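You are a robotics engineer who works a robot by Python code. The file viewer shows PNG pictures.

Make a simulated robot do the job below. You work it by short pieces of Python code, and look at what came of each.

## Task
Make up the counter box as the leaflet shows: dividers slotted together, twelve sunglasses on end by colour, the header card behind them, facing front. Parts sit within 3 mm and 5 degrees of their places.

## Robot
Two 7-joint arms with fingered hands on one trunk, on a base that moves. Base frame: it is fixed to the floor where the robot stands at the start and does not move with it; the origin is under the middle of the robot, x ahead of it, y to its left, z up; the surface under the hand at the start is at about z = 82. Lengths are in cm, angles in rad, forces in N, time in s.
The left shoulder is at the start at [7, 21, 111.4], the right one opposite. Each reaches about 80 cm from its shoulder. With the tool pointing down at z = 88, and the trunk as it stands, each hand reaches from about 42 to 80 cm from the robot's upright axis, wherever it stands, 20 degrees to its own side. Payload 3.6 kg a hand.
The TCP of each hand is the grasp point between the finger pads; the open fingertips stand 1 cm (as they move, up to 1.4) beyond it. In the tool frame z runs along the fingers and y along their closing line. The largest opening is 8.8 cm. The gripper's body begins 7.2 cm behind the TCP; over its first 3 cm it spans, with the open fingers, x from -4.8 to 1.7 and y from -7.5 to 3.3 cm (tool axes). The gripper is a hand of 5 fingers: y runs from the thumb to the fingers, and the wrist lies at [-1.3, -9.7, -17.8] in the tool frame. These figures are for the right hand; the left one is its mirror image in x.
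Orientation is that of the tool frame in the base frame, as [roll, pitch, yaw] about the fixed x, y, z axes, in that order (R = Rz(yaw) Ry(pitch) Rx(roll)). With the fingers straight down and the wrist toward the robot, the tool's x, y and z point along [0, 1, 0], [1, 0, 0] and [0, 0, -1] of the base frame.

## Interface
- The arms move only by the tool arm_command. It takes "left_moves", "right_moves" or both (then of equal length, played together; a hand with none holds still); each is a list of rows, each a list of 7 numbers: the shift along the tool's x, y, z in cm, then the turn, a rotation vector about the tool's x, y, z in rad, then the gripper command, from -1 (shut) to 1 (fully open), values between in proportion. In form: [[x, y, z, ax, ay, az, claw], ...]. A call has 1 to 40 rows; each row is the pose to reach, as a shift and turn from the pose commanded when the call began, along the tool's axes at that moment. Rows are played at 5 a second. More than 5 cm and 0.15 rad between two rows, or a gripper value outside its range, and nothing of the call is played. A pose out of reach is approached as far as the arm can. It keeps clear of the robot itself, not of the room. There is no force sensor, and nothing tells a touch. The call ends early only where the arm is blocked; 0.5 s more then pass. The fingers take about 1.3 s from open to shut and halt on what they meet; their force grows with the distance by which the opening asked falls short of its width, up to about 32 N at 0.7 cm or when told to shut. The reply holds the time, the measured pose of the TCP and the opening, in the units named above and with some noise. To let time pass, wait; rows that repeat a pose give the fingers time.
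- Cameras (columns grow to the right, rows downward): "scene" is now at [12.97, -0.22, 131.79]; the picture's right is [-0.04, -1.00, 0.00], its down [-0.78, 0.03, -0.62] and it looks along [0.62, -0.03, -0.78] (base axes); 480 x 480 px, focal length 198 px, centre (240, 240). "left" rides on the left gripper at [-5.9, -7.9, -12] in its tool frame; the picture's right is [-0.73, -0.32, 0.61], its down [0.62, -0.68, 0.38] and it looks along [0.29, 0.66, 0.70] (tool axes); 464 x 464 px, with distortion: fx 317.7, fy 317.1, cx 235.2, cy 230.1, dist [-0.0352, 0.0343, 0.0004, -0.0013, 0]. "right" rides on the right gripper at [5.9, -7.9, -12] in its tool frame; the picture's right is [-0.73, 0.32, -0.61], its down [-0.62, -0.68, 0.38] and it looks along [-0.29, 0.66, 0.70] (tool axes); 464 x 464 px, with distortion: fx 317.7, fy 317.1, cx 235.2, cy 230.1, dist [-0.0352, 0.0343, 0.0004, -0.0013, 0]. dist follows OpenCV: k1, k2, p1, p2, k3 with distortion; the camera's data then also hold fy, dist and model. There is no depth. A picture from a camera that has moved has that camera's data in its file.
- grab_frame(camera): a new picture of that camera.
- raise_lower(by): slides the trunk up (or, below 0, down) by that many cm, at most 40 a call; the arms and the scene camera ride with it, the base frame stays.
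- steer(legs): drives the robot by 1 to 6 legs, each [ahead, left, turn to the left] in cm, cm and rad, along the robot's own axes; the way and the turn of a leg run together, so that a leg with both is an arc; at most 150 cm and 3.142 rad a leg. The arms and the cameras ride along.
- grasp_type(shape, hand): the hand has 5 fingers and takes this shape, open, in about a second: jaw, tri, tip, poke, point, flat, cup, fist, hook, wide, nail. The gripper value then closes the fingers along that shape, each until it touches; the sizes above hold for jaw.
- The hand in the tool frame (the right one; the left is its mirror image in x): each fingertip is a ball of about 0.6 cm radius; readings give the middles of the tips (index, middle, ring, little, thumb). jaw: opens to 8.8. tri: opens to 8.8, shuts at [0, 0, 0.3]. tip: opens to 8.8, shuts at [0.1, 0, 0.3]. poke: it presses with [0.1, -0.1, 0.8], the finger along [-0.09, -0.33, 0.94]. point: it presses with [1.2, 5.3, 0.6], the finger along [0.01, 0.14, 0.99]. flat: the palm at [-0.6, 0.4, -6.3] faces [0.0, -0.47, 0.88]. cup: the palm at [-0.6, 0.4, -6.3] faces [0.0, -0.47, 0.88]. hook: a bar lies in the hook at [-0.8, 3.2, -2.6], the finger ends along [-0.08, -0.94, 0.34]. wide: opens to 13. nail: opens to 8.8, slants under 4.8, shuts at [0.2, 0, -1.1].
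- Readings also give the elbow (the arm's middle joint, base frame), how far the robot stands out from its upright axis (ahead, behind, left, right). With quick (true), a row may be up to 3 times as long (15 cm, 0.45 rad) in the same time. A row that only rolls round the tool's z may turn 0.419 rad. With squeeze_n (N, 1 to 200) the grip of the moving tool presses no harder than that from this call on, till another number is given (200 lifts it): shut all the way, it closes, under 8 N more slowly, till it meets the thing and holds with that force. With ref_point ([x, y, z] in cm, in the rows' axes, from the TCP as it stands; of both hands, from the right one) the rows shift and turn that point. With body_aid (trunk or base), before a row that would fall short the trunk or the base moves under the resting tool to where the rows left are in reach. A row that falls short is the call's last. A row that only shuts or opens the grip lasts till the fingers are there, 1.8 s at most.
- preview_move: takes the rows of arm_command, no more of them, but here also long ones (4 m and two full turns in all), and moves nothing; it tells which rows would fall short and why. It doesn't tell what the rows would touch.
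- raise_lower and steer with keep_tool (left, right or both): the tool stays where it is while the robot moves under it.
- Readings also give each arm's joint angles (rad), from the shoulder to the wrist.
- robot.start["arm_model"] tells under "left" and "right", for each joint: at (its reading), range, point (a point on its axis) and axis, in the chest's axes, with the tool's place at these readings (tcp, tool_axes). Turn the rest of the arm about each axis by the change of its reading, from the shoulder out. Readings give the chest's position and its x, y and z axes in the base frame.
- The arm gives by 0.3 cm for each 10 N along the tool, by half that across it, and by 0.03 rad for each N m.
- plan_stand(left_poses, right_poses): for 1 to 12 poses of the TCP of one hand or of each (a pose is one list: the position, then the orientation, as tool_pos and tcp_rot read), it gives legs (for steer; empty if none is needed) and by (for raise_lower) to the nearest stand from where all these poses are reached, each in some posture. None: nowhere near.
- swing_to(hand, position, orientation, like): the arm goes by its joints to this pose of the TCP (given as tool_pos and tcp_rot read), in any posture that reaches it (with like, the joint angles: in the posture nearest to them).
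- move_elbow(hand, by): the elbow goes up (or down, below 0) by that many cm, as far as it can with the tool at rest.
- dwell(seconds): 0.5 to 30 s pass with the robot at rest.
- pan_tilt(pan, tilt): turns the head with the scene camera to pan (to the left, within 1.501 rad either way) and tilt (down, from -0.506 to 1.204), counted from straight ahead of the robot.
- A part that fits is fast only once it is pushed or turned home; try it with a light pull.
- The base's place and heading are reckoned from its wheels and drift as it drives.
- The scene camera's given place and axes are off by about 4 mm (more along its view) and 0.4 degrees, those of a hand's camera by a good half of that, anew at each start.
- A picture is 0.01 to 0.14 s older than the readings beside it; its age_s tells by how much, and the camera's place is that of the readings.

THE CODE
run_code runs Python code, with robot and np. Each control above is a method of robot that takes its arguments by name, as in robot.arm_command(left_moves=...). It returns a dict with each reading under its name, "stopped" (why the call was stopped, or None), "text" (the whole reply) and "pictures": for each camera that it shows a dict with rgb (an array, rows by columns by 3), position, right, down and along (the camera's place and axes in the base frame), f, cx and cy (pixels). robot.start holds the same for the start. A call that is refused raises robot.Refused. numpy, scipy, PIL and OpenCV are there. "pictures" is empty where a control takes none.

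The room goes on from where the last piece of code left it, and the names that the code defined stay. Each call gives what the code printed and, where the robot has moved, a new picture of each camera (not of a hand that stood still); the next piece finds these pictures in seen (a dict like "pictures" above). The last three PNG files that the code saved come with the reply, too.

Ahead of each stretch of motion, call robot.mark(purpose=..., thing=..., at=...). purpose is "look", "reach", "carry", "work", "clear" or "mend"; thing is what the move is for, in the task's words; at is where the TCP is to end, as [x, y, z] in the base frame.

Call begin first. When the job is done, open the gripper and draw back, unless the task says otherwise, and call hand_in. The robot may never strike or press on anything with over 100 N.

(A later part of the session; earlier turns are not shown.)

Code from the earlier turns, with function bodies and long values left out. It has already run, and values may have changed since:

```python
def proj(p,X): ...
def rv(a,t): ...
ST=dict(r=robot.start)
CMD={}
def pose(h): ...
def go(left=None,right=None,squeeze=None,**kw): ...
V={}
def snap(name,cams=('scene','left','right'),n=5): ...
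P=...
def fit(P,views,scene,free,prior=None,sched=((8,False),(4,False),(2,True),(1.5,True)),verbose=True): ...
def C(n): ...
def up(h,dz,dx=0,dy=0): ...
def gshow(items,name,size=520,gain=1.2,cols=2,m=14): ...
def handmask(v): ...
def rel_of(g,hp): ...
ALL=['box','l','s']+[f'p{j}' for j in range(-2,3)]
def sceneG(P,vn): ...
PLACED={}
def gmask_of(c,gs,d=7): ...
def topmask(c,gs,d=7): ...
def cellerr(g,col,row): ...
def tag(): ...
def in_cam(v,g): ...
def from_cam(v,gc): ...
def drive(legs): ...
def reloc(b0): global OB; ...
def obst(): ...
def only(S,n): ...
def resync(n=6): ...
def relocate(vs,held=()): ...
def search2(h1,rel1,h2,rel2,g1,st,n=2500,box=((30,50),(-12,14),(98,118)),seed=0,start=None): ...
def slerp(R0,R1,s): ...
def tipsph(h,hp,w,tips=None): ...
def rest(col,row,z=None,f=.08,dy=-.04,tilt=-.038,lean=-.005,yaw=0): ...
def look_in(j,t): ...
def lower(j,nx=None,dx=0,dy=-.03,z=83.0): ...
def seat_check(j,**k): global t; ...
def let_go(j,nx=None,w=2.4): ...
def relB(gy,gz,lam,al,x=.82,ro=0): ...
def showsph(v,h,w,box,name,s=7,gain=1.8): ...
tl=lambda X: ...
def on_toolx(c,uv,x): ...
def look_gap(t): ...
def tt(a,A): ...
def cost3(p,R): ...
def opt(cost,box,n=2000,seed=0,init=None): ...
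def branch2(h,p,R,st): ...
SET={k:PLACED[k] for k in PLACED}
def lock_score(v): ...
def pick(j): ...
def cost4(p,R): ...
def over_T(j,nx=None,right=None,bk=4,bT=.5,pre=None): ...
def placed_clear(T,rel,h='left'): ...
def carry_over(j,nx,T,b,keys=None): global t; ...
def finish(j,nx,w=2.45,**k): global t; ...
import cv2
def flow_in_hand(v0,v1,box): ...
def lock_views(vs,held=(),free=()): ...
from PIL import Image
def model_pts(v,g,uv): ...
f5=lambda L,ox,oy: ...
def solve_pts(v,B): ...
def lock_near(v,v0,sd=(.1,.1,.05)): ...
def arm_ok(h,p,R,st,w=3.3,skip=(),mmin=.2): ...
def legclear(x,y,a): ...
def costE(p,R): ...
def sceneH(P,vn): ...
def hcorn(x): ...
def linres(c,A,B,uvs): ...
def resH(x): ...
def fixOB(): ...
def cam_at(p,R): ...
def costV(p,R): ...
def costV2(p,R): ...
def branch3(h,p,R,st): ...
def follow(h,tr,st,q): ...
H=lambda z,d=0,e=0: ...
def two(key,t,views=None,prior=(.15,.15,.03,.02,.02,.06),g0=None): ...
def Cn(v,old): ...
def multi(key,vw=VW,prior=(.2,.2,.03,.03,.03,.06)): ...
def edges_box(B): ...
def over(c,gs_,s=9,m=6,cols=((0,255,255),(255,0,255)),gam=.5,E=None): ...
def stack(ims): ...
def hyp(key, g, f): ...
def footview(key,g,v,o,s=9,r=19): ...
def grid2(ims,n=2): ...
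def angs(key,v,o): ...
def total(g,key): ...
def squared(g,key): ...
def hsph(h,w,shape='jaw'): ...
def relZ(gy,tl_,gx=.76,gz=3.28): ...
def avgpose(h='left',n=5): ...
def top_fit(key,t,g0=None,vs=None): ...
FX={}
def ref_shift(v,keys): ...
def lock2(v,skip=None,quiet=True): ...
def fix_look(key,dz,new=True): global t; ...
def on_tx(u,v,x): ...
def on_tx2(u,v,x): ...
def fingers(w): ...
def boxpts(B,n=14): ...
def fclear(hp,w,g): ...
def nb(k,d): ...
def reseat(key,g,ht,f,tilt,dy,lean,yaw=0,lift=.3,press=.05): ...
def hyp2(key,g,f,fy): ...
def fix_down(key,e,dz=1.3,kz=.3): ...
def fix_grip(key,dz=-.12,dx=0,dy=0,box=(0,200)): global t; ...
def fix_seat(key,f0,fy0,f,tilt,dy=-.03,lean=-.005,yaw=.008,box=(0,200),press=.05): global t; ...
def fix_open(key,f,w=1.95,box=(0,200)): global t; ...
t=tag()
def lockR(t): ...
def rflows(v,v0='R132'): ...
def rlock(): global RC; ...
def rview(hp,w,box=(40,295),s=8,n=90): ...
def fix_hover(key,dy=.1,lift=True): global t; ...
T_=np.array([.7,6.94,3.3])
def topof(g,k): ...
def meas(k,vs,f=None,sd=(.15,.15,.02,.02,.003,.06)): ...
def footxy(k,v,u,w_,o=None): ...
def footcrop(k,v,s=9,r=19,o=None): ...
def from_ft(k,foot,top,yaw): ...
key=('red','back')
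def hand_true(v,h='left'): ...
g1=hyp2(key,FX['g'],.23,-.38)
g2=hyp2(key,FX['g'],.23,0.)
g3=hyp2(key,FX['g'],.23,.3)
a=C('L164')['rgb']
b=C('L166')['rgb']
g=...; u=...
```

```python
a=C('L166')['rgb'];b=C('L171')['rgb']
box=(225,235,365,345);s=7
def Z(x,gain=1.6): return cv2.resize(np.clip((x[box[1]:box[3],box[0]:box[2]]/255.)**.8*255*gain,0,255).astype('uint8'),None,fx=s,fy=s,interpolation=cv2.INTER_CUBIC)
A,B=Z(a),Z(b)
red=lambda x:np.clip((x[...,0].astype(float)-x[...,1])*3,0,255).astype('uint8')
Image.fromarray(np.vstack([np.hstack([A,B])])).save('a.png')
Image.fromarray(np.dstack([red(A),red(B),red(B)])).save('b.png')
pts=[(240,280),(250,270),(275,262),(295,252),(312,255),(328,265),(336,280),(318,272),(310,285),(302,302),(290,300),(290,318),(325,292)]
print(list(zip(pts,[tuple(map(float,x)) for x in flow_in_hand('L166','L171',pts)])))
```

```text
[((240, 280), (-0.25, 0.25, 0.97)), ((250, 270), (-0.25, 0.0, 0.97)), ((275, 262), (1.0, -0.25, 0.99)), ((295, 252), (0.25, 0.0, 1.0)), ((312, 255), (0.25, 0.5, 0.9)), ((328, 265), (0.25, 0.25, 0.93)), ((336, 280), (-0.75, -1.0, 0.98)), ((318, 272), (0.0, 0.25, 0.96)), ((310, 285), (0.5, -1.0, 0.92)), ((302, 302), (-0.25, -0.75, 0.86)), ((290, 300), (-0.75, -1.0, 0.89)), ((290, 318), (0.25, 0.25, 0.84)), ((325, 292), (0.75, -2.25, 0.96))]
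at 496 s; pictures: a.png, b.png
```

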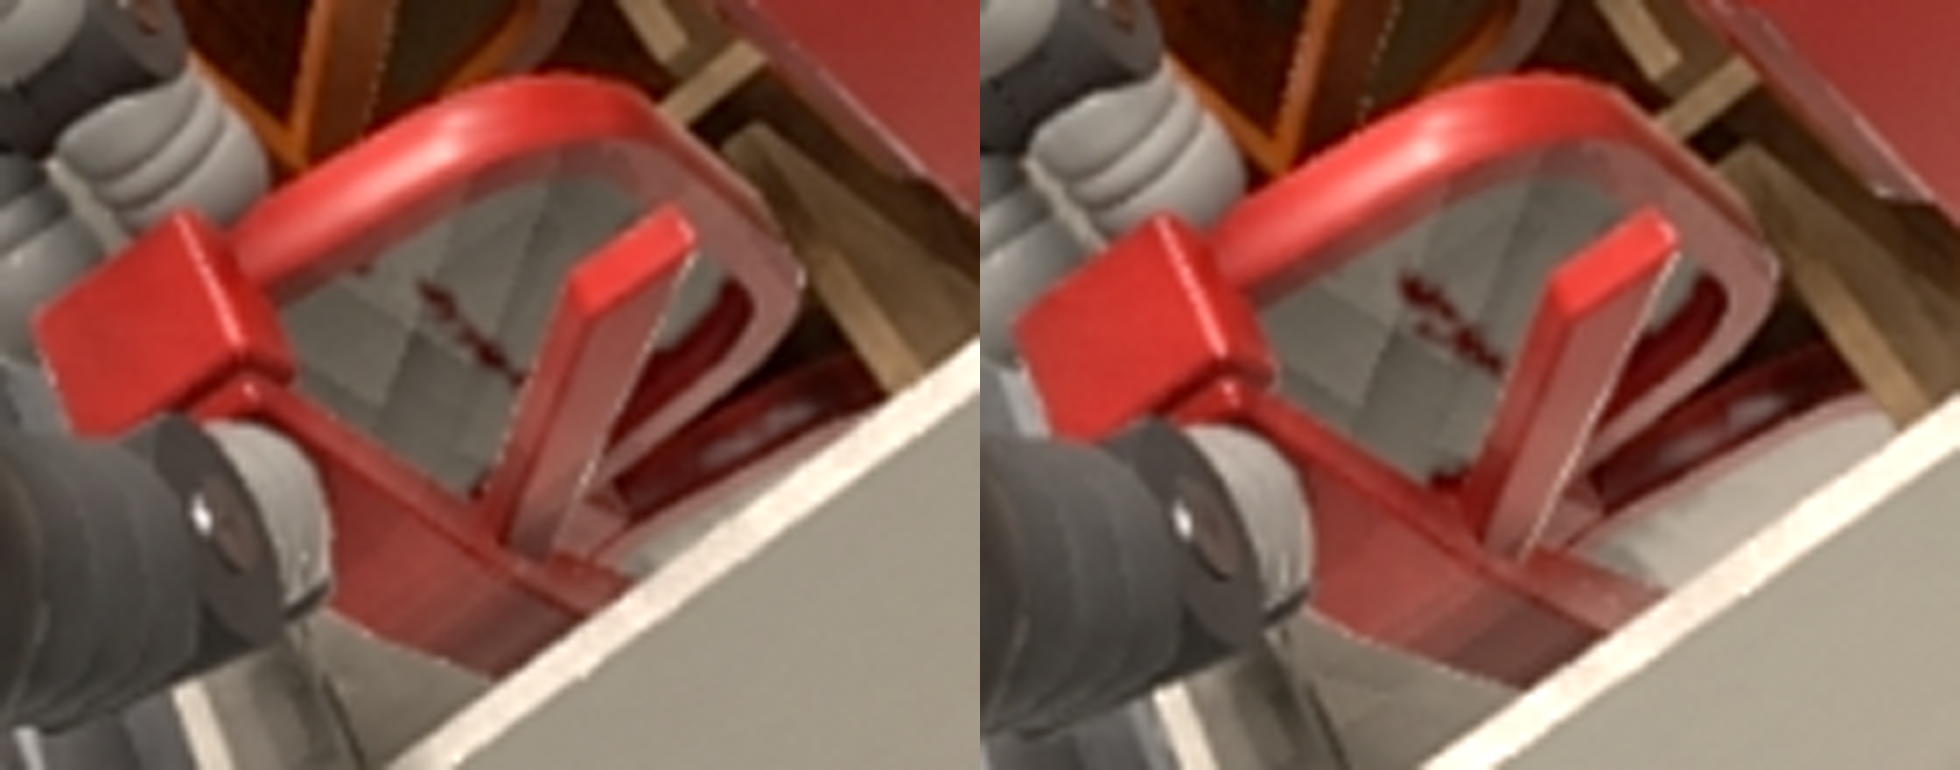

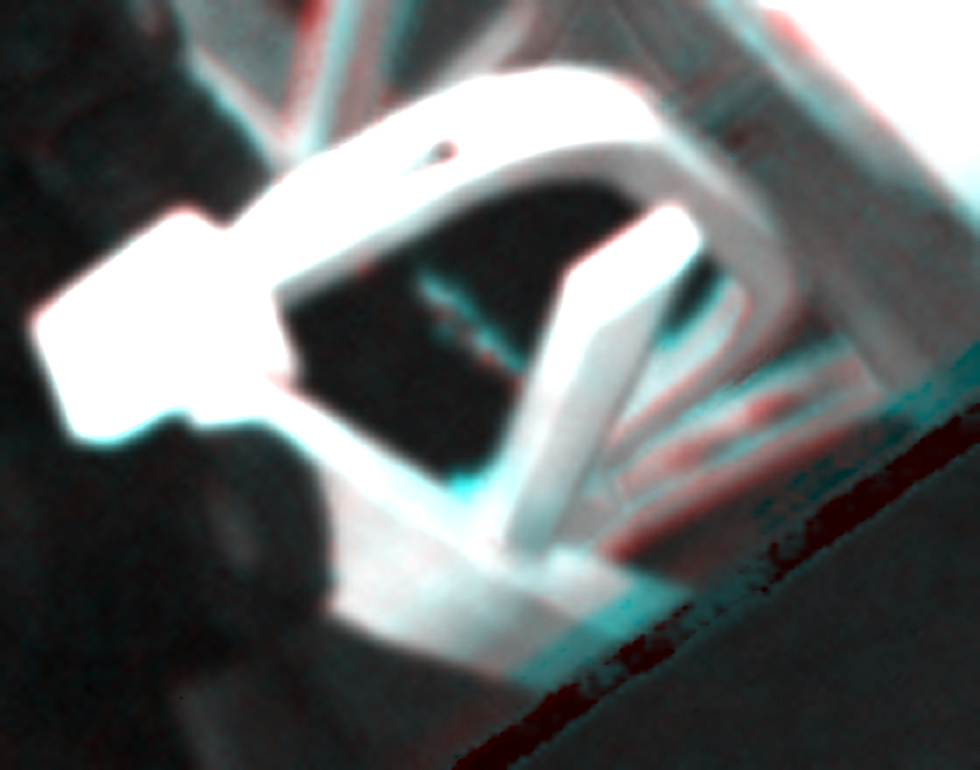

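```python
gA=two(key,t,views=['L171','R169'],g0=FX['g'],prior=(.2,.2,.05,.04,.02,.06));gcA=in_cam('L171',gA)
p0,R0=CMD['left'];R1=rv([1,0,0],.008)@R0
go(left=[dict(p=p0+[0,.05,.3],R=R0,v=2.5),dict(p=p0+[0,.33,.3],R=R1,v=1.5),dict(p=p0+[0,.33,-.06],R=R1,v=1.5)],win=.2)
t=tag();snap(t,('left',));lock2('L'+t,key);g=from_cam('L'+t,gcA);print('static',cellerr(g,*key))
rlock();gB=two(key,t,views=['L'+t,RC],g0=g,prior=(.2,.2,.05,.04,.02,.06));print(topof(gB,key))
print(list(zip(pts,[tuple(map(float,x)) for x in flow_in_hand('L171','L'+t,pts)])))
A,B=Z(C('L171')['rgb']),Z(C('L'+t)['rgb']);Image.fromarray(np.hstack([A,B])).save('a.png')
```

```text
('red', 'back') foot [ 0.15 -0.34 -0.08] mid [-0.15 -0.18 -0.09] turn [-1.3 -2.5 -0.1] deg total 2.8
left at [40.09 31.06 96.07] err [ 0.08 -0.08 -0.03] [ 0.    -0.001 -0.003] w 1.24 q [1.31, 0.55, -1.71, 1.76, 1.83, -0.94, -1.06]
L172 [ 0.17 -0.01  0.  ] [-0.001 -0.    -0.001] refs ['rf', 'of', 'yf', 'gf'] [[0.06, 0.03], [0.03, 0.02], [0.01, 0.0], [0.02, -0.0]] 76
static foot [ 0.27  0.13 -0.14] mid [-0.07  0.19 -0.14] turn [-0.5 -2.8 -0.2] deg
R173 [-0.09  0.06  0.07] [-0.002 -0.002 -0.002] [90, 90, 90, 50, 90, 90, 90]
('red', 'back') foot [ 0.24 -0.22 -0.11] mid [-0.09  0.02 -0.13] turn [-2.  -2.8  0.2] deg total 3.5
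[-0.43  0.28 -0.07]
[((240, 280), (0.0, 0.0, 0.99)), ((250, 270), (0.0, 0.0, 0.99)), ((275, 262), (0.5, -0.75, 0.97)), ((295, 252), (0.0, -0.5, 0.97)), ((312, 255), (-1.5, -1.25, 0.82)), ((328, 265), (0.0, -1.0, 0.92)), ((336, 280), (-0.5, -2.0, 0.98)), ((318, 272), (-0.25, -0.75, 0.95)), ((310, 285), (0.0, -1.25, 0.93)), ((302, 302), (0.25, -1.75, 0.78)), ((290, 300), (0.25, -0.25, 0.94)), ((290, 318), (0.0, -1.25, 0.85)), ((325, 292), (0.75, -3.0, 0.95))]
at 498 s; pictures: scene, a.png
```

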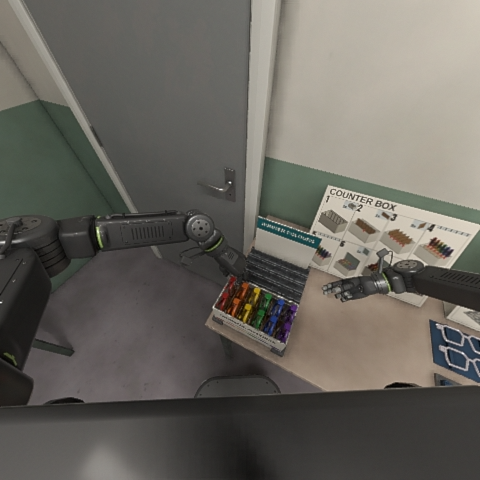

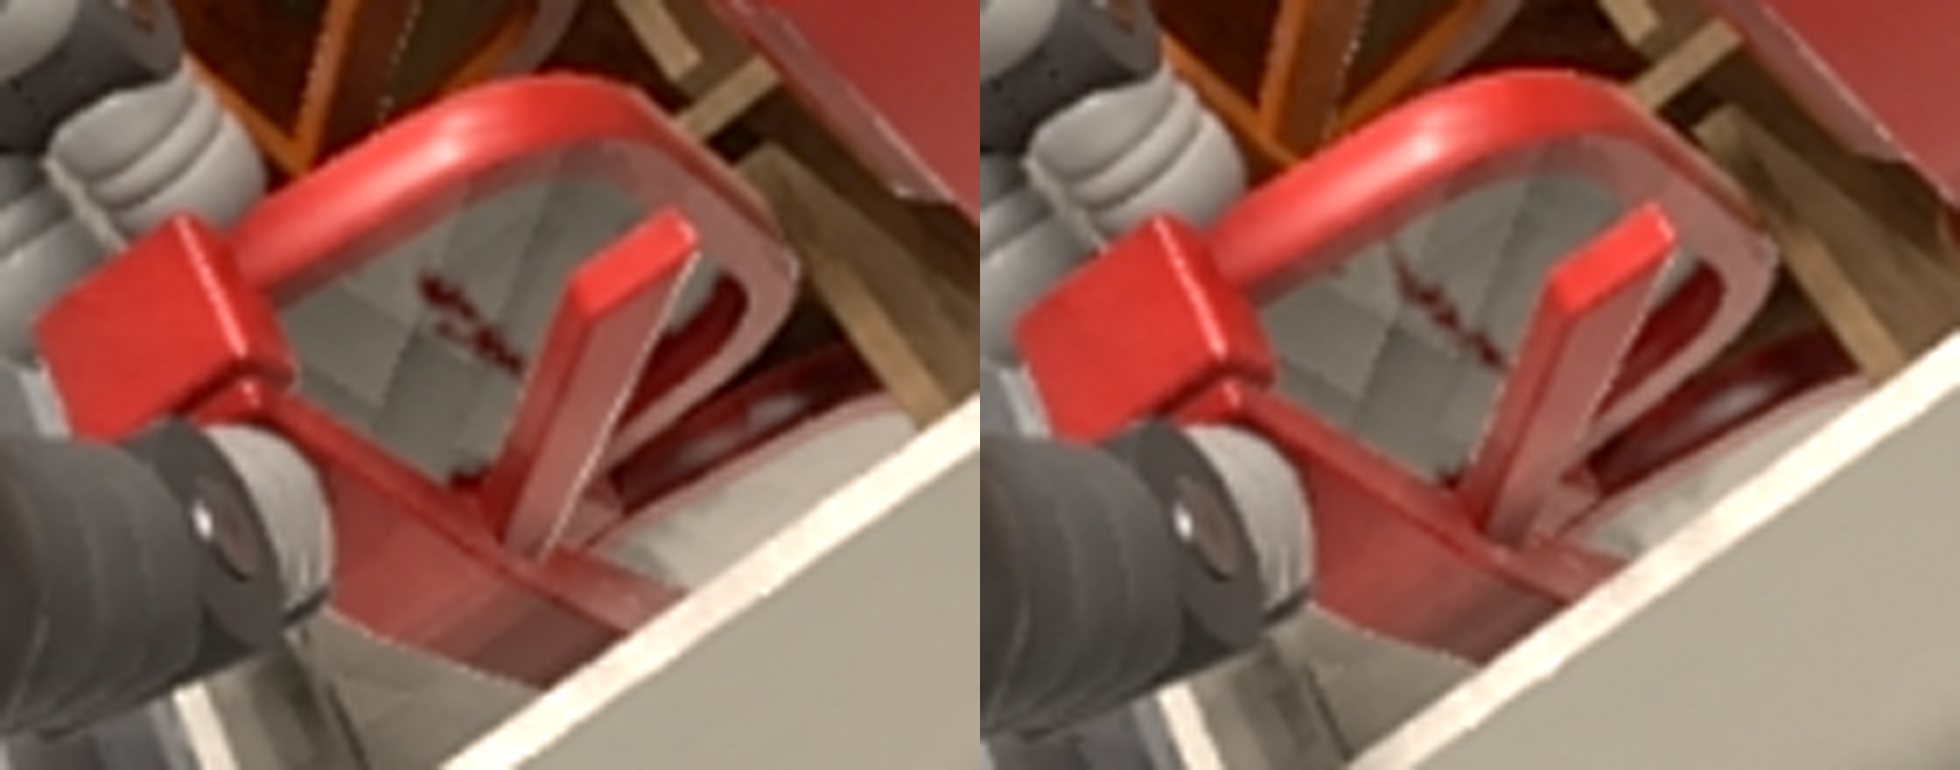

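```python
vB='L'+t;gcB=in_cam(vB,gB)
go(left=[dict(p=up('left',.45),R=CMD['left'][1],v=2)],win=.1)
t=tag();snap(t,('left',));lock2('L'+t,key);g=from_cam('L'+t,gcB);print('static',cellerr(g,*key))
rlock();gC=two(key,t,views=['L'+t,RC],g0=g,prior=(.2,.2,.1,.04,.02,.06));print(topof(gC,key))
print(list(zip(pts,[tuple(map(float,x)) for x in flow_in_hand(vB,'L'+t,pts)])));print(ST['r']['left_fingertips'])
A,B=Z(C(vB)['rgb']),Z(C('L'+t)['rgb']);Image.fromarray(np.hstack([A,B])).save('a.png');Image.fromarray(rview(pose('left'),1.4,(0,200))).save('b.png')
```

```text
left at [40.17 30.83 96.52] err [ 0.16 -0.31 -0.03] [ 0.002 -0.003 -0.003] w 1.25 q [1.32, 0.55, -1.71, 1.76, 1.83, -0.94, -1.05]
L174 [0.15 0.07 0.02] [ 0.001 -0.001 -0.   ] refs ['rf', 'of', 'yf', 'gf'] [[-0.0, -0.03], [-0.01, -0.08], [-0.03, -0.15], [-0.01, -0.22]] 26
static foot [ 0.24 -0.19  0.29] mid [-0.1   0.07  0.28] turn [-2.1 -2.8  0.2] deg
R175 [-0.07 -0.    0.05] [-0.001 -0.004 -0.001] [78, 77, 78, 44, 79, 79, 43]
('red', 'back') foot [ 0.47 -0.05  0.33] mid [-0.01  0.16  0.31] turn [-1.8 -3.9  0.2] deg total 4.3
[-0.48  0.37  0.38]
[((240, 280), (-0.25, 0.25, 0.97)), ((250, 270), (0.5, -0.25, 0.98)), ((275, 262), (0.75, 0.0, 0.99)), ((295, 252), (0.0, 0.5, 0.98)), ((312, 255), (0.25, 1.25, 0.91)), ((328, 265), (-0.75, 1.25, 0.93)), ((336, 280), (-0.5, 1.5, 0.92)), ((318, 272), (0.25, 0.25, 0.98)), ((310, 285), (0.0, 0.75, 0.95)), ((302, 302), (-0.75, 2.0, 0.9)), ((290, 300), (-0.5, 1.25, 0.93)), ((290, 318), (0.75, 2.0, 0.93)), ((325, 292), (-1.5, 2.5, 0.97))]
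[[-0.8, 1.09, 0.39], [0.83, 1.18, 0.31], [2.03, -0.32, -5.37], [3.14, -0.56, -5.81], [-0.05, -1.36, 0.16]]
R176 [-0.07  0.01  0.05] [-0.001 -0.003 -0.001] [82, 77, 82, 42, 82, 81, 43]
at 498 s; pictures: scene, left, a.png, b.png
```

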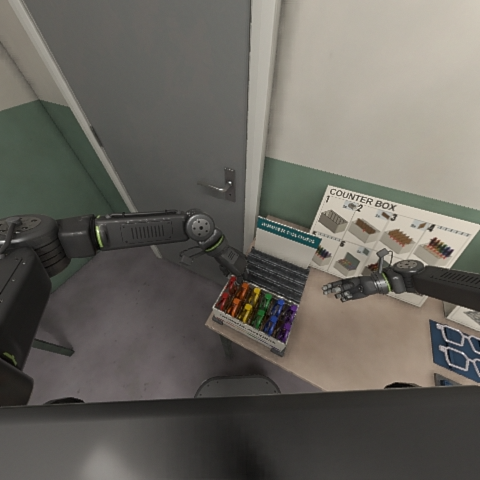

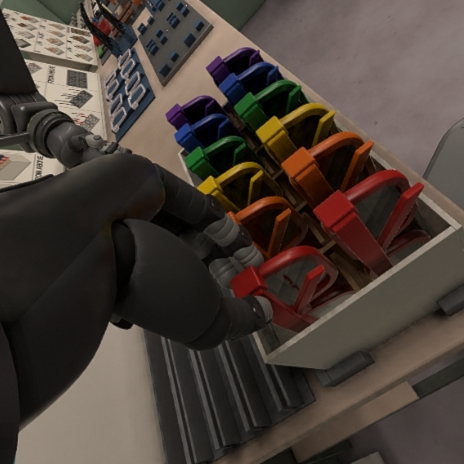

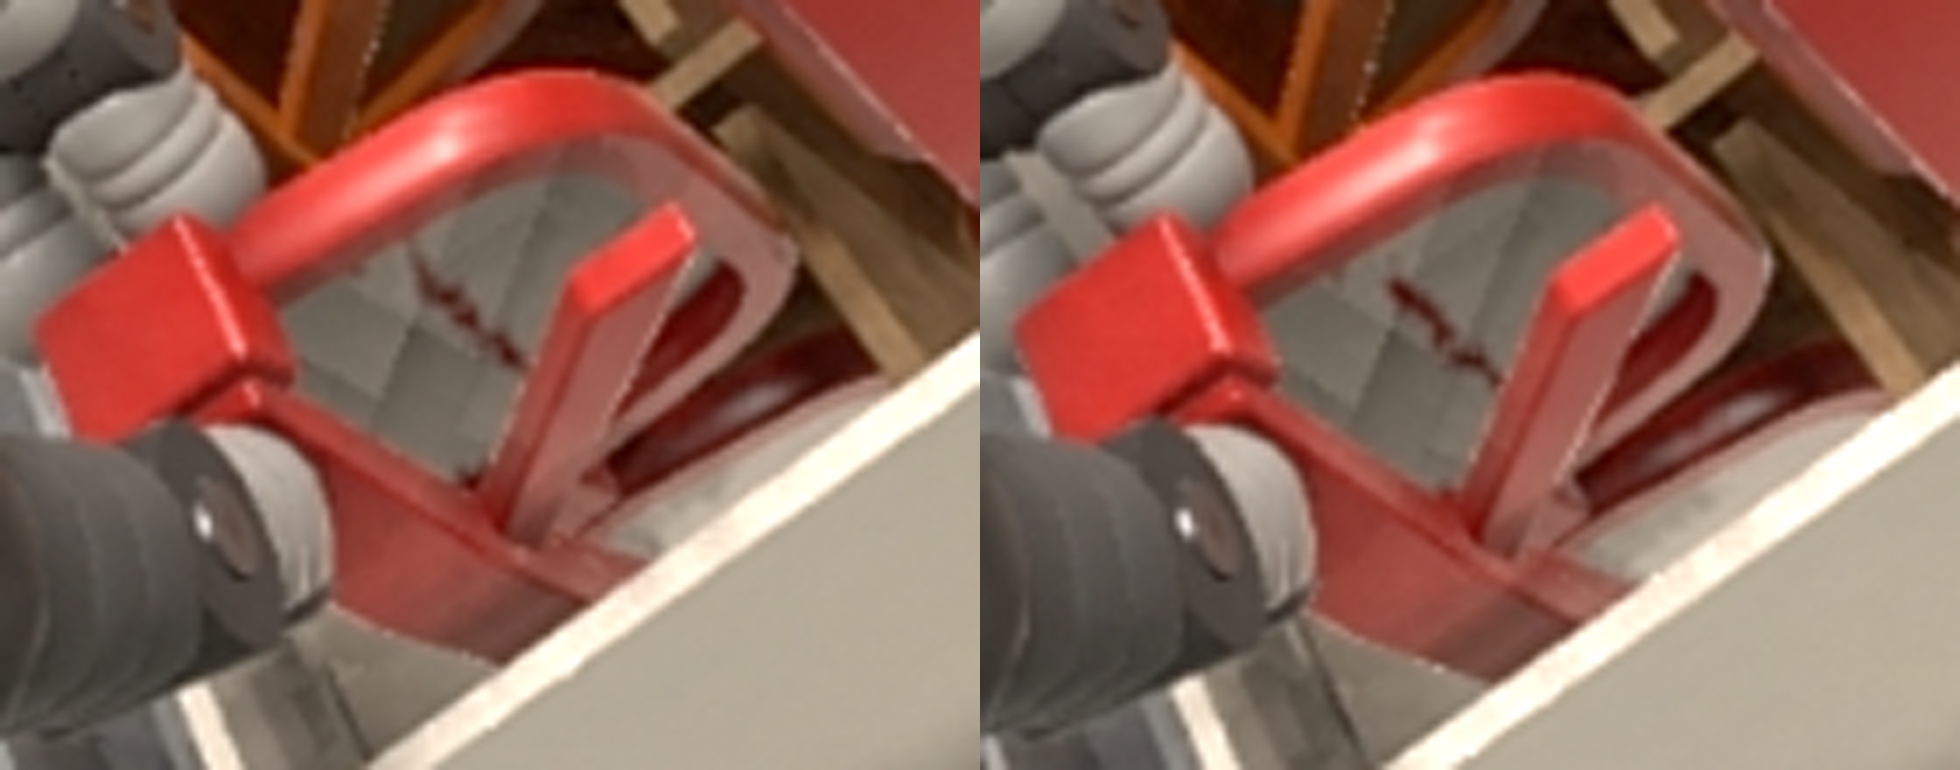

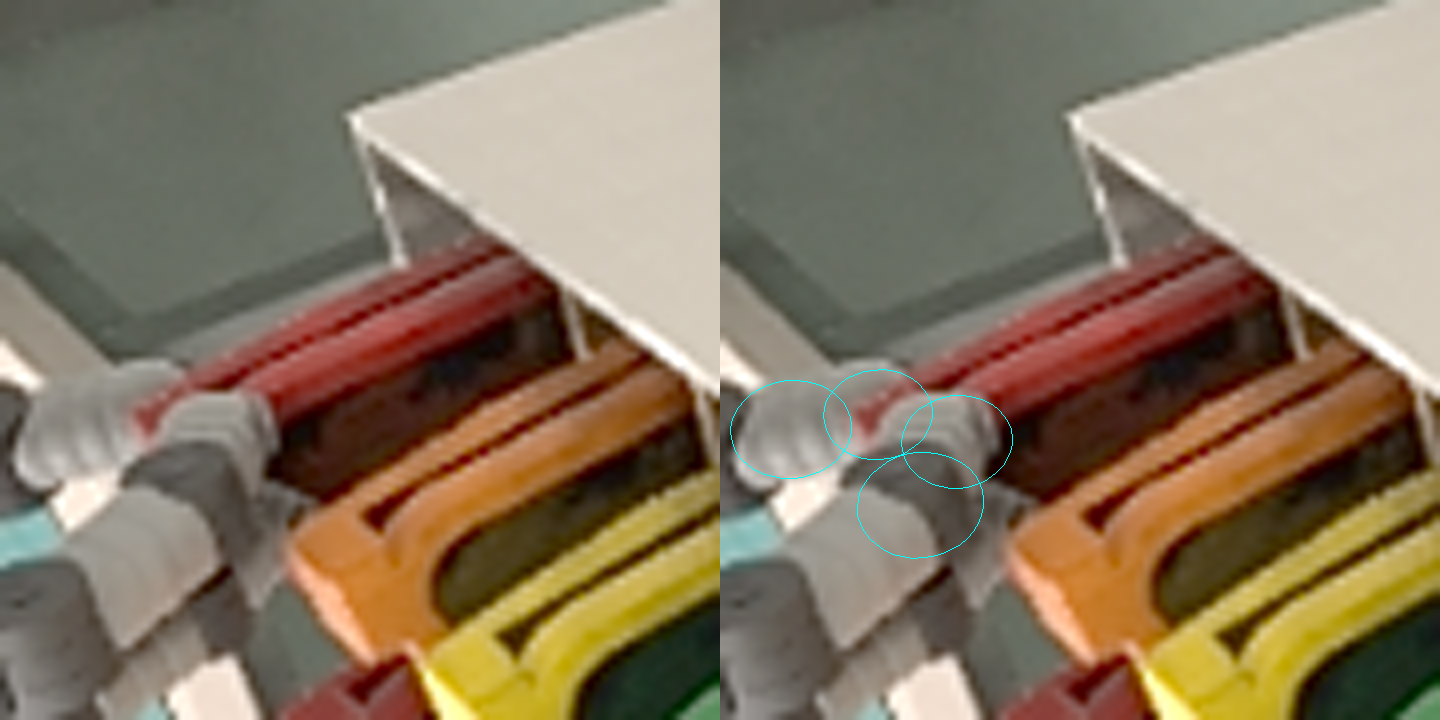

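```python
def lock3(v,skip=None,quiet=False):
    V[v]['mask']=gmask_of(C(v),())|topmask(C(v),PLACED.values());Rc=V[v]['raw'][1]
    def put(x):
        for i in range(6): P[f'{v}_{i}']=x[i]
    put(np.zeros(6));c=C(v);hm=handmask(c);ks=[]
    for k,g in SET.items():
        q=proj(c,(g[0]+g[1]@T_)[None])[0]
        if k!=skip and (q>12).all() and (q<450).all() and not hm[int(q[1])-9:int(q[1])+9,int(q[0])-9:int(q[0])+9].any(): ks.append((np.linalg.norm(g[0]-c['position']),k))
    ks=[k for d,k in sorted(ks)[:5]]
    def sh():
        d=np.array([(lambda g:g[0]+g[1]@T_)(top_fit(k,None,vs=[v]))-SET[k][0]-SET[k][1]@T_ for k in ks]);return np.median(d,0),d
    res=[]
    for dz in(-.16,0,.16):
        put(np.r_[Rc.T@[0,0,dz],0,0,0]);d,_=sh();x0=np.r_[Rc.T@([0,0,dz]-d*[1,1,0]),0,0,0];put(x0)
        fit(P,{v:ALL},sceneG,[],{f'{v}_{i}':(x0[i],.08 if i<3 else .002) for i in range(6)},sched=((3,True),(1.5,True),(1.5,True)),verbose=False)
        res.append((lock_score(v),np.array([P[f'{v}_{i}'] for i in range(6)])))
    s,x=max(res,key=lambda r:r[0]);put(x);d,dd=sh()
    print(v,[(int(a),(Rc@b[:3]).round(2).tolist()) for a,b in res],x[3:].round(3),'refs',[k[0][0]+k[1][0] for k in ks],dd[:,:2].round(2).tolist())
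for v in['L166','L171','L172','L174']: lock3(v,key)
```

```text
L166 [(74, [0.16, -0.14, -0.17]), (75, [0.11, -0.02, 0.06]), (30, [0.1, 0.29, 0.15])] [ 0.001 -0.001  0.   ] refs ['rf', 'of', 'yf', 'gf', 'gb'] [[0.03, -0.04], [0.01, -0.07], [-0.0, -0.16], [0.02, -0.23], [0.1, -0.21]]
L171 [(83, [0.2, -0.18, -0.14]), (84, [0.18, -0.11, -0.0]), (82, [0.15, -0.02, 0.2])] [ 0.    -0.     0.001] refs ['rf', 'of', 'yf', 'gf', 'gb'] [[0.04, 0.01], [0.03, 0.02], [0.01, 0.0], [0.06, -0.02], [0.03, 0.0]]
L172 [(79, [0.22, -0.09, -0.18]), (79, [0.19, 0.0, 0.02]), (82, [0.16, 0.09, 0.21])] [ 0.    -0.001 -0.001] refs ['rf', 'of', 'yf', 'gf', 'gb'] [[0.02, -0.04], [0.01, -0.08], [-0.02, -0.16], [0.01, -0.25], [0.09, -0.25]]
L174 [(93, [0.12, -0.08, -0.11]), (94, [0.12, -0.02, -0.0]), (45, [0.14, 0.29, 0.13])] [ 0.001 -0.    -0.   ] refs ['rf', 'of', 'yf', 'gf', 'gb'] [[-0.02, -0.03], [-0.03, -0.06], [-0.05, -0.13], [-0.03, -0.19], [0.05, -0.18]]
at 498 s; pictures: none, as the robot has not moved
```

```python
_lock2_old=lock2
def lock2(v,skip=None,quiet=True):
    V[v]['mask']=gmask_of(C(v),())|topmask(C(v),PLACED.values());Rc=V[v]['raw'][1]
    def put(x):
        for i in range(6): P[f'{v}_{i}']=x[i]
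    get=lambda:np.array([P[f'{v}_{i}'] for i in range(6)])
    put(np.zeros(6));c=C(v);hm=handmask(c);ks=[]
    for k,g in SET.items():
        q=proj(c,(g[0]+g[1]@T_)[None])[0]
        if k!=skip and (q>12).all() and (q<450).all() and not hm[int(q[1])-9:int(q[1])+9,int(q[0])-9:int(q[0])+9].any(): ks.append((np.linalg.norm(g[0]-c['position']),k))
    ks=[k for d,k in sorted(ks)[:7]]
    def sh():
        c=C(v);A=[];b=[];D=[]
        for k in ks:
            g=top_fit(k,None,vs=[v]);X=g[0]+g[1]@T_;e=SET[k][0]+SET[k][1]@T_-X;u=X-c['position'];u/=np.linalg.norm(u);M=np.eye(3)-np.outer(u,u);A.append(M);b.append(M@e);D.append(-e)
        x0=Rc@get()[:3];w=np.ones(len(ks))
        for it in range(6):
            H=sum(wi*M for wi,M in zip(w,A))/.04**2+np.eye(3)/.14**2;d=np.linalg.solve(H,sum(wi*bb for wi,bb in zip(w,b))/.04**2-x0/.14**2)
            w=np.array([1/(1+np.sum((M@d-bb)**2)/.06**2) for M,bb in zip(A,b)])
        return d,np.array(D)
    for it in range(2):
        d,_=sh();x0=get();x0[:3]+=Rc.T@d;put(x0)
        if it==0: fit(P,{v:ALL},sceneG,[],{f'{v}_{i}':(x0[i],.04 if i<3 else .002) for i in range(6)},sched=((3,True),(1.5,True),(1.5,True)),verbose=False)
    d,dd=sh();x=get()
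    print(v,(Rc@x[:3]).round(2),x[3:].round(3),'refs',[k[0][0]+k[1][0] for k in ks],dd[:,:2].round(2).tolist(),int(lock_score(v)))
for v,g0,rv_ in[('L166',g1,'R167'),('L171',gA,'R169'),('L172',gB,'R173'),('L174',gC,'R175')]:
    lock2(v,key);g=two(key,t,views=[v],g0=g0,prior=(.2,.2,.03,.04,.02,.06));print('   top',topof(g,key),'hand',hand_true(v)[0].round(2),rel_of(g,hand_true(v))[0].round(2))
```

```text
L166 [ 0.11 -0.08 -0.09] [ 0. -0.  0.] refs ['rf', 'of', 'yf', 'gf', 'gb', 'bf', 'bb'] [[0.01, 0.04], [-0.01, -0.01], [-0.01, -0.01], [0.0, -0.03], [-0.01, 0.0], [0.02, -0.07], [-0.01, 0.0]] 64
('red', 'back') foot [ 0.26 -0.43 -0.05] mid [-0.18  0.   -0.08] turn [-3.6 -3.7 -0. ] deg total 5.1
   top [-0.63  0.44 -0.01] hand [40.01 31.02 96.11] [0.74 6.75 3.43]
L171 [ 0.13 -0.1   0.  ] [ 0.    -0.001  0.001] refs ['rf', 'of', 'yf', 'gf', 'gb', 'bf', 'bb'] [[0.0, 0.02], [-0.0, 0.02], [-0.02, -0.0], [0.02, -0.02], [-0.0, -0.0], [0.03, -0.07], [-0.03, 0.02]] 78
('red', 'back') foot [ 0.21 -0.44 -0.08] mid [-0.14 -0.22 -0.09] turn [-1.8 -2.9 -0.1] deg total 3.4
   top [-0.49 -0.01 -0.03] hand [40.11 30.64 96.18] [0.79 6.85 3.39]
L172 [ 0.15 -0.03 -0.01] [-0.001 -0.    -0.   ] refs ['rf', 'of', 'yf', 'gf', 'gb', 'bf', 'bb'] [[0.02, 0.01], [-0.0, 0.01], [-0.02, 0.0], [-0.01, -0.0], [0.01, -0.01], [0.01, -0.06], [-0.02, 0.03]] 74
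('red', 'back') foot [ 0.26 -0.26 -0.11] mid [-0.1   0.   -0.12] turn [-2.2 -3.   0.2] deg total 3.7
   top [-0.46  0.27 -0.06] hand [40.15 30.88 96.11] [0.76 6.81 3.41]
L174 [ 0.14 -0.08 -0.14] [-0. -0.  0.] refs ['rf', 'of', 'yf', 'gf', 'gb', 'bf', 'bb'] [[-0.0, 0.02], [-0.01, 0.02], [-0.02, -0.0], [0.0, -0.02], [0.02, -0.01], [0.02, -0.09], [-0.01, 0.01]] 81
('red', 'back') foot [ 0.54 -0.12  0.33] mid [-0.01  0.1   0.3 ] turn [-1.8 -4.5  0.1] deg total 4.9
   top [-0.56  0.33  0.38] hand [40.16 30.83 96.36] [0.66 6.6  3.5 ]
at 498 s; pictures: none, as the robot has not moved
```

```python
vC='L174';gC=two(key,t,views=[vC],g0=(gC[0]-[0,.08,.12],gC[1]),prior=(.2,.2,.03,.04,.02,.06));gcC=in_cam(vC,gC)
p0,R0=CMD['left'];R1=rv([0,1,0],.028)@R0
go(left=[dict(p=p0+[0,.15,.03],R=R1,v=1.5,om=.08),dict(p=p0+[0,.15,-.46],R=R1,v=1.0)],win=.2)
t=tag();snap(t,('left',));lock2('L'+t,key);g=from_cam('L'+t,gcC);print('static',cellerr(g,*key))
g=(g[0]+[0,0,-.05-(g[0]+g[1]@[1.2,-6.94,2.2])[2]+P['zs']],g[1])
gD=two(key,t,views=['L'+t],g0=g,prior=(.2,.2,.03,.04,.02,.06));print(topof(gD,key),hand_true('L'+t)[0].round(2),rel_of(gD,hand_true('L'+t))[0].round(2))
print(list(zip(pts,[tuple(map(float,x)) for x in flow_in_hand(vC,'L'+t,pts)])));print(ST['r']['left_fingertips'])
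A,B=Z(C(vC)['rgb']),Z(C('L'+t)['rgb']);Image.fromarray(np.hstack([A,B])).save('a.png');Image.fromarray(rview(pose('left'),1.4,(0,200))).save('b.png')
```

```text
('red', 'back') foot [ 0.56 -0.14  0.21] mid [0.02 0.06 0.19] turn [-1.7 -4.4  0.6] deg total 4.8
left at [40.15 31.22 96.16] err [ 0.14 -0.07  0.07] [-0.004 -0.001 -0.002] w 1.22 q [1.31, 0.54, -1.7, 1.73, 1.86, -0.96, -1.07]
L177 [ 0.01  0.03 -0.14] [-0. -0.  0.] refs ['rf', 'of', 'yf', 'gf', 'gb', 'bf', 'bb'] [[-0.0, 0.02], [-0.01, -0.02], [-0.02, -0.01], [0.01, -0.03], [-0.0, 0.01], [0.05, -0.1], [-0.01, 0.03]] 72
static foot [ 0.17 -0.02 -0.06] mid [-0.16  0.23 -0.07] turn [-2.  -2.7  0.7] deg
('red', 'back') foot [ 0.14 -0.26 -0.04] mid [-0.16  0.13 -0.06] turn [-3.2 -2.5 -0.5] deg total 4.1
[-0.48  0.51 -0.  ] [40.17 31.04 96.07] [0.69 6.71 3.45]
[((240, 280), (0.5, -0.25, 0.97)), ((250, 270), (0.0, 0.25, 0.96)), ((275, 262), (-0.75, 0.75, 0.98)), ((295, 252), (0.25, 0.5, 0.97)), ((312, 255), (-2.5, -0.25, 0.84)), ((328, 265), (0.0, 0.25, 0.92)), ((336, 280), (-1.0, -0.25, 0.89)), ((318, 272), (-0.25, 0.75, 0.94)), ((310, 285), (0.25, -0.5, 0.86)), ((302, 302), (0.0, -1.25, 0.9)), ((290, 300), (-0.25, -0.75, 0.89)), ((290, 318), (-1.75, -1.25, 0.82)), ((325, 292), (1.5, -2.75, 0.95))]
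[[-0.78, 1.12, 0.35], [0.83, 1.18, 0.31], [2.03, -0.32, -5.37], [3.14, -0.56, -5.81], [-0.04, -1.39, 0.16]]
R178 [-0.08 -0.    0.05] [-0.001 -0.003 -0.001] [85, 84, 84, 42, 84, 84, 42]
at 500 s; pictures: scene, left, a.png, b.png
```

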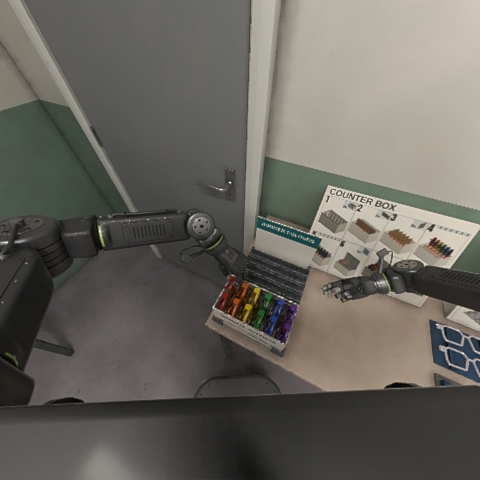

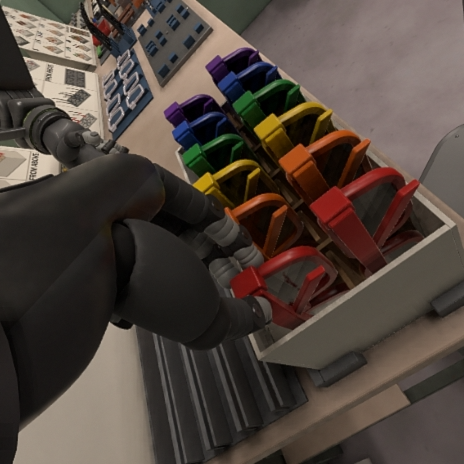

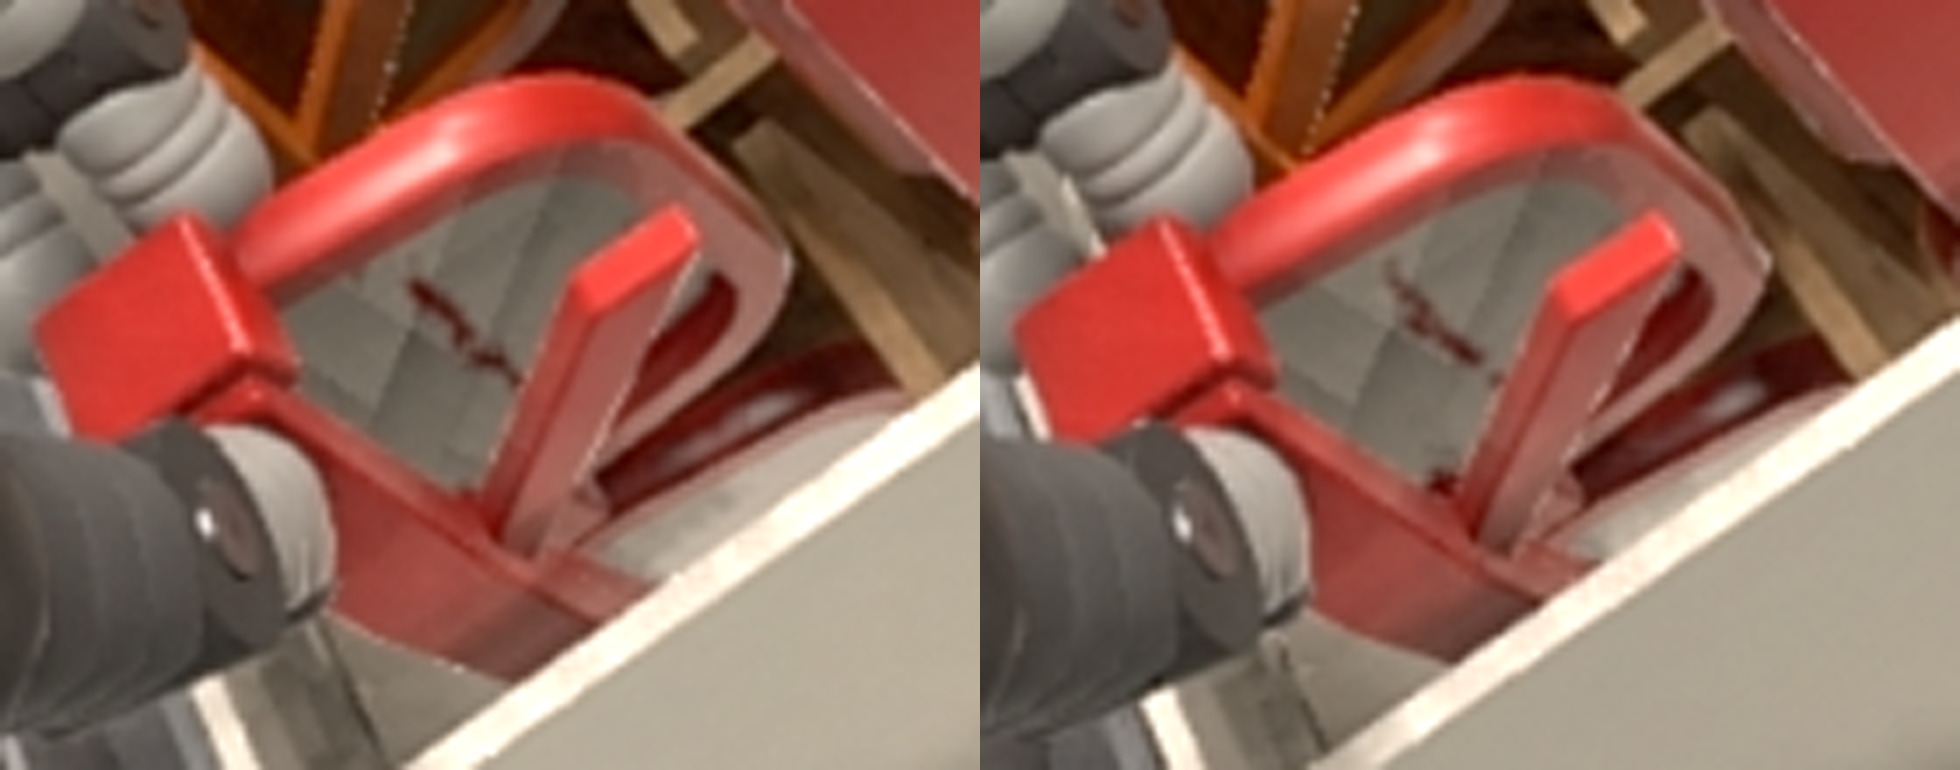

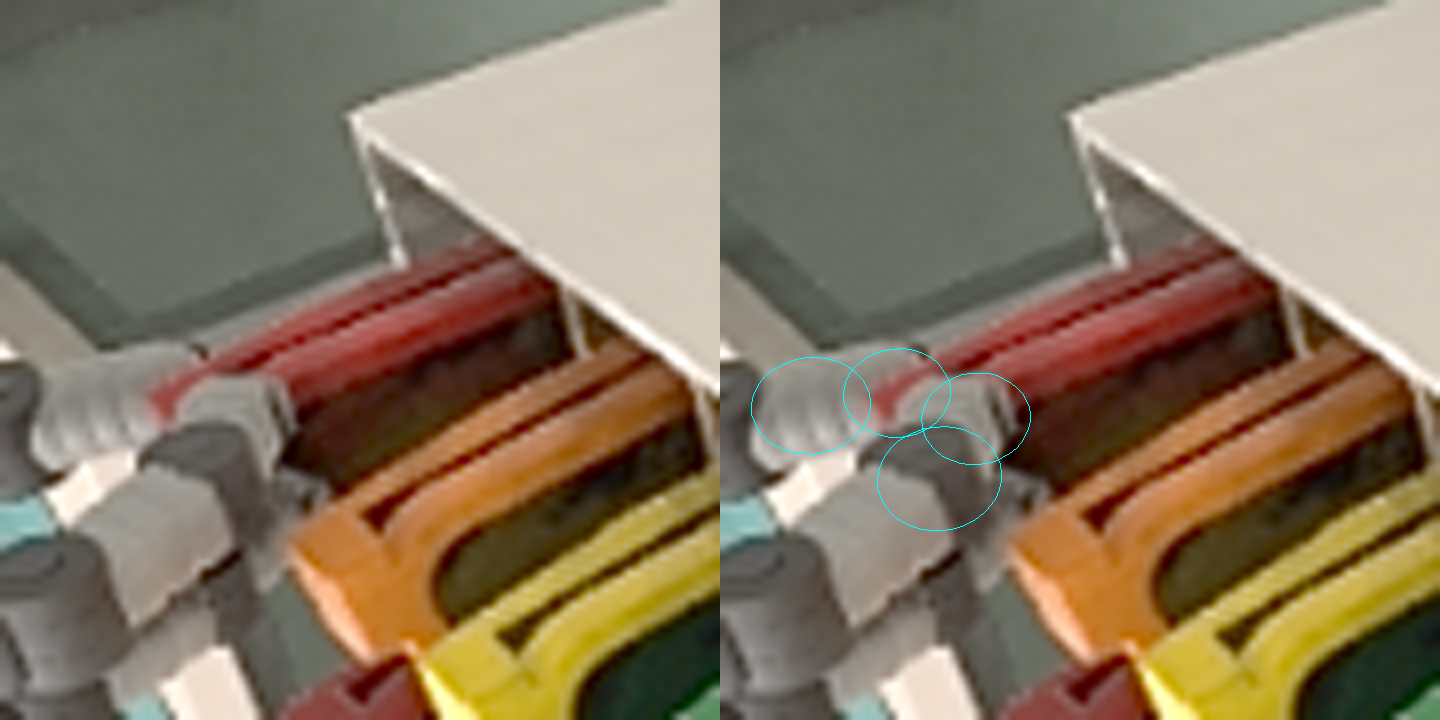

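```python
ht=hand_true('L177');ob=SET['orange','back']
print('L171',fclear(hand_true('L171'),1.24,ob),'L177',fclear(ht,1.24,ob),'L164',fclear(hand_true('L164'),2.06,ob))
for dy in(-.3,-.4):
  for a in(-.03,0,.015,.025):
    hp=(ht[0]+[0,dy,.04],rv([1,0,0],a)@ht[1]);print(dy,a,fclear(hp,1.24,ob),fclear(hp,1.7,ob))
print(ht[1].round(3))
```

```text
L171 (0.16, 3.38) L177 (0.44, 3.75) L164 (0.35, 4.17)
-0.3 -0.03 (0.24, 3.45) (0.1, 3.68)
-0.3 0 (0.19, 3.47) (0.04, 3.69)
-0.3 0.015 (0.17, 3.47) (0.01, 3.7)
-0.3 0.025 (0.16, 3.48) (-0.01, 3.71)
-0.4 -0.03 (0.17, 3.36) (0.04, 3.58)
-0.4 0 (0.11, 3.37) (-0.03, 3.6)
-0.4 0.015 (0.09, 3.38) (-0.06, 3.6)
-0.4 0.025 (0.07, 3.38) (-0.08, 3.61)
[[ 1.     0.003  0.004]
 [ 0.003 -1.     0.011]
 [ 0.004 -0.011 -1.   ]]
at 500 s; pictures: none, as the robot has not moved
```

```python
vD='L177';gcD=in_cam(vD,gD);p0,R0=CMD['left'];R1=rv([1,0,0],.022)@R0
go(left=[dict(p=p0+[0,-.05,.42],R=R0,v=2),dict(p=p0+[0,-.28,.42],R=R1,v=1.0,om=.06),dict(p=p0+[0,-.28,.05],R=R1,v=.8)],win=.2)
def seat_look(v0,gc,box=(0,200)):
    global t
    t=tag();snap(t,('left',));lock2('L'+t,key);g=from_cam('L'+t,gc);print('static',cellerr(g,*key))
    g=(g[0]+[0,0,-.05-(g[0]+g[1]@[1.2,-6.94,2.2])[2]+P['zs']],g[1])
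    g=two(key,t,views=['L'+t],g0=g,prior=(.2,.2,.03,.04,.02,.06));ht=hand_true('L'+t);print(topof(g,key),ht[0].round(2),rel_of(g,ht)[0].round(2))
    print(list(zip(pts,[tuple(map(float,x)) for x in flow_in_hand(v0,'L'+t,pts)])));print(ST['r']['left_fingertips'])
    A,B=Z(C(v0)['rgb']),Z(C('L'+t)['rgb']);Image.fromarray(np.hstack([A,B])).save('a.png');Image.fromarray(rview(pose('left'),1.4,box)).save('b.png');FX.update(g=g,ht=ht);return g
gE=seat_look(vD,gcD)
```

```text
left at [40.17 30.86 96.07] err [ 0.16 -0.15 -0.07] [-0.003  0.    -0.002] w 1.21 q [1.32, 0.52, -1.71, 1.74, 1.83, -0.96, -1.03]
L179 [ 0.17 -0.09 -0.11] [0.001 0.    0.   ] refs ['rf', 'of', 'yf', 'gf', 'gb', 'bf', 'bb'] [[-0.01, 0.03], [-0.01, 0.03], [-0.02, -0.03], [0.01, -0.02], [-0.01, 0.02], [0.01, -0.11], [0.0, 0.01]] 82
static foot [ 0.11 -0.23 -0.08] mid [-0.17  0.01 -0.09] turn [-1.9 -2.3 -0.5] deg
('red', 'back') foot [ 0.11 -0.23 -0.05] mid [-0.17  0.01 -0.06] turn [-2.  -2.3 -0.2] deg total 3.0
[-0.45  0.24 -0.01] [40.2  30.76 96.04] [0.68 6.68 3.45]
[((240, 280), (-0.25, 0.0, 0.99)), ((250, 270), (-0.25, 0.25, 0.98)), ((275, 262), (-0.75, 0.25, 0.98)), ((295, 252), (0.25, -0.25, 0.99)), ((312, 255), (1.5, 0.75, 0.9)), ((328, 265), (0.0, 0.0, 0.98)), ((336, 280), (0.25, -0.25, 0.98)), ((318, 272), (-0.25, 0.0, 0.99)), ((310, 285), (-0.25, -0.25, 0.95)), ((302, 302), (0.0, -0.5, 0.88)), ((290, 300), (-0.25, -0.75, 0.92)), ((290, 318), (4.25, 2.0, 0.85)), ((325, 292), (-0.5, 0.25, 0.98))]
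[[-0.78, 1.12, 0.35], [0.83, 1.18, 0.31], [2.03, -0.32, -5.37], [3.14, -0.56, -5.81], [0.09, -1.42, 0.17]]
R180 [-0.1   0.01  0.06] [-0.001 -0.003 -0.001] [81, 81, 80, 41, 80, 81, 81]
at 501 s; pictures: scene, left, a.png, b.png
```

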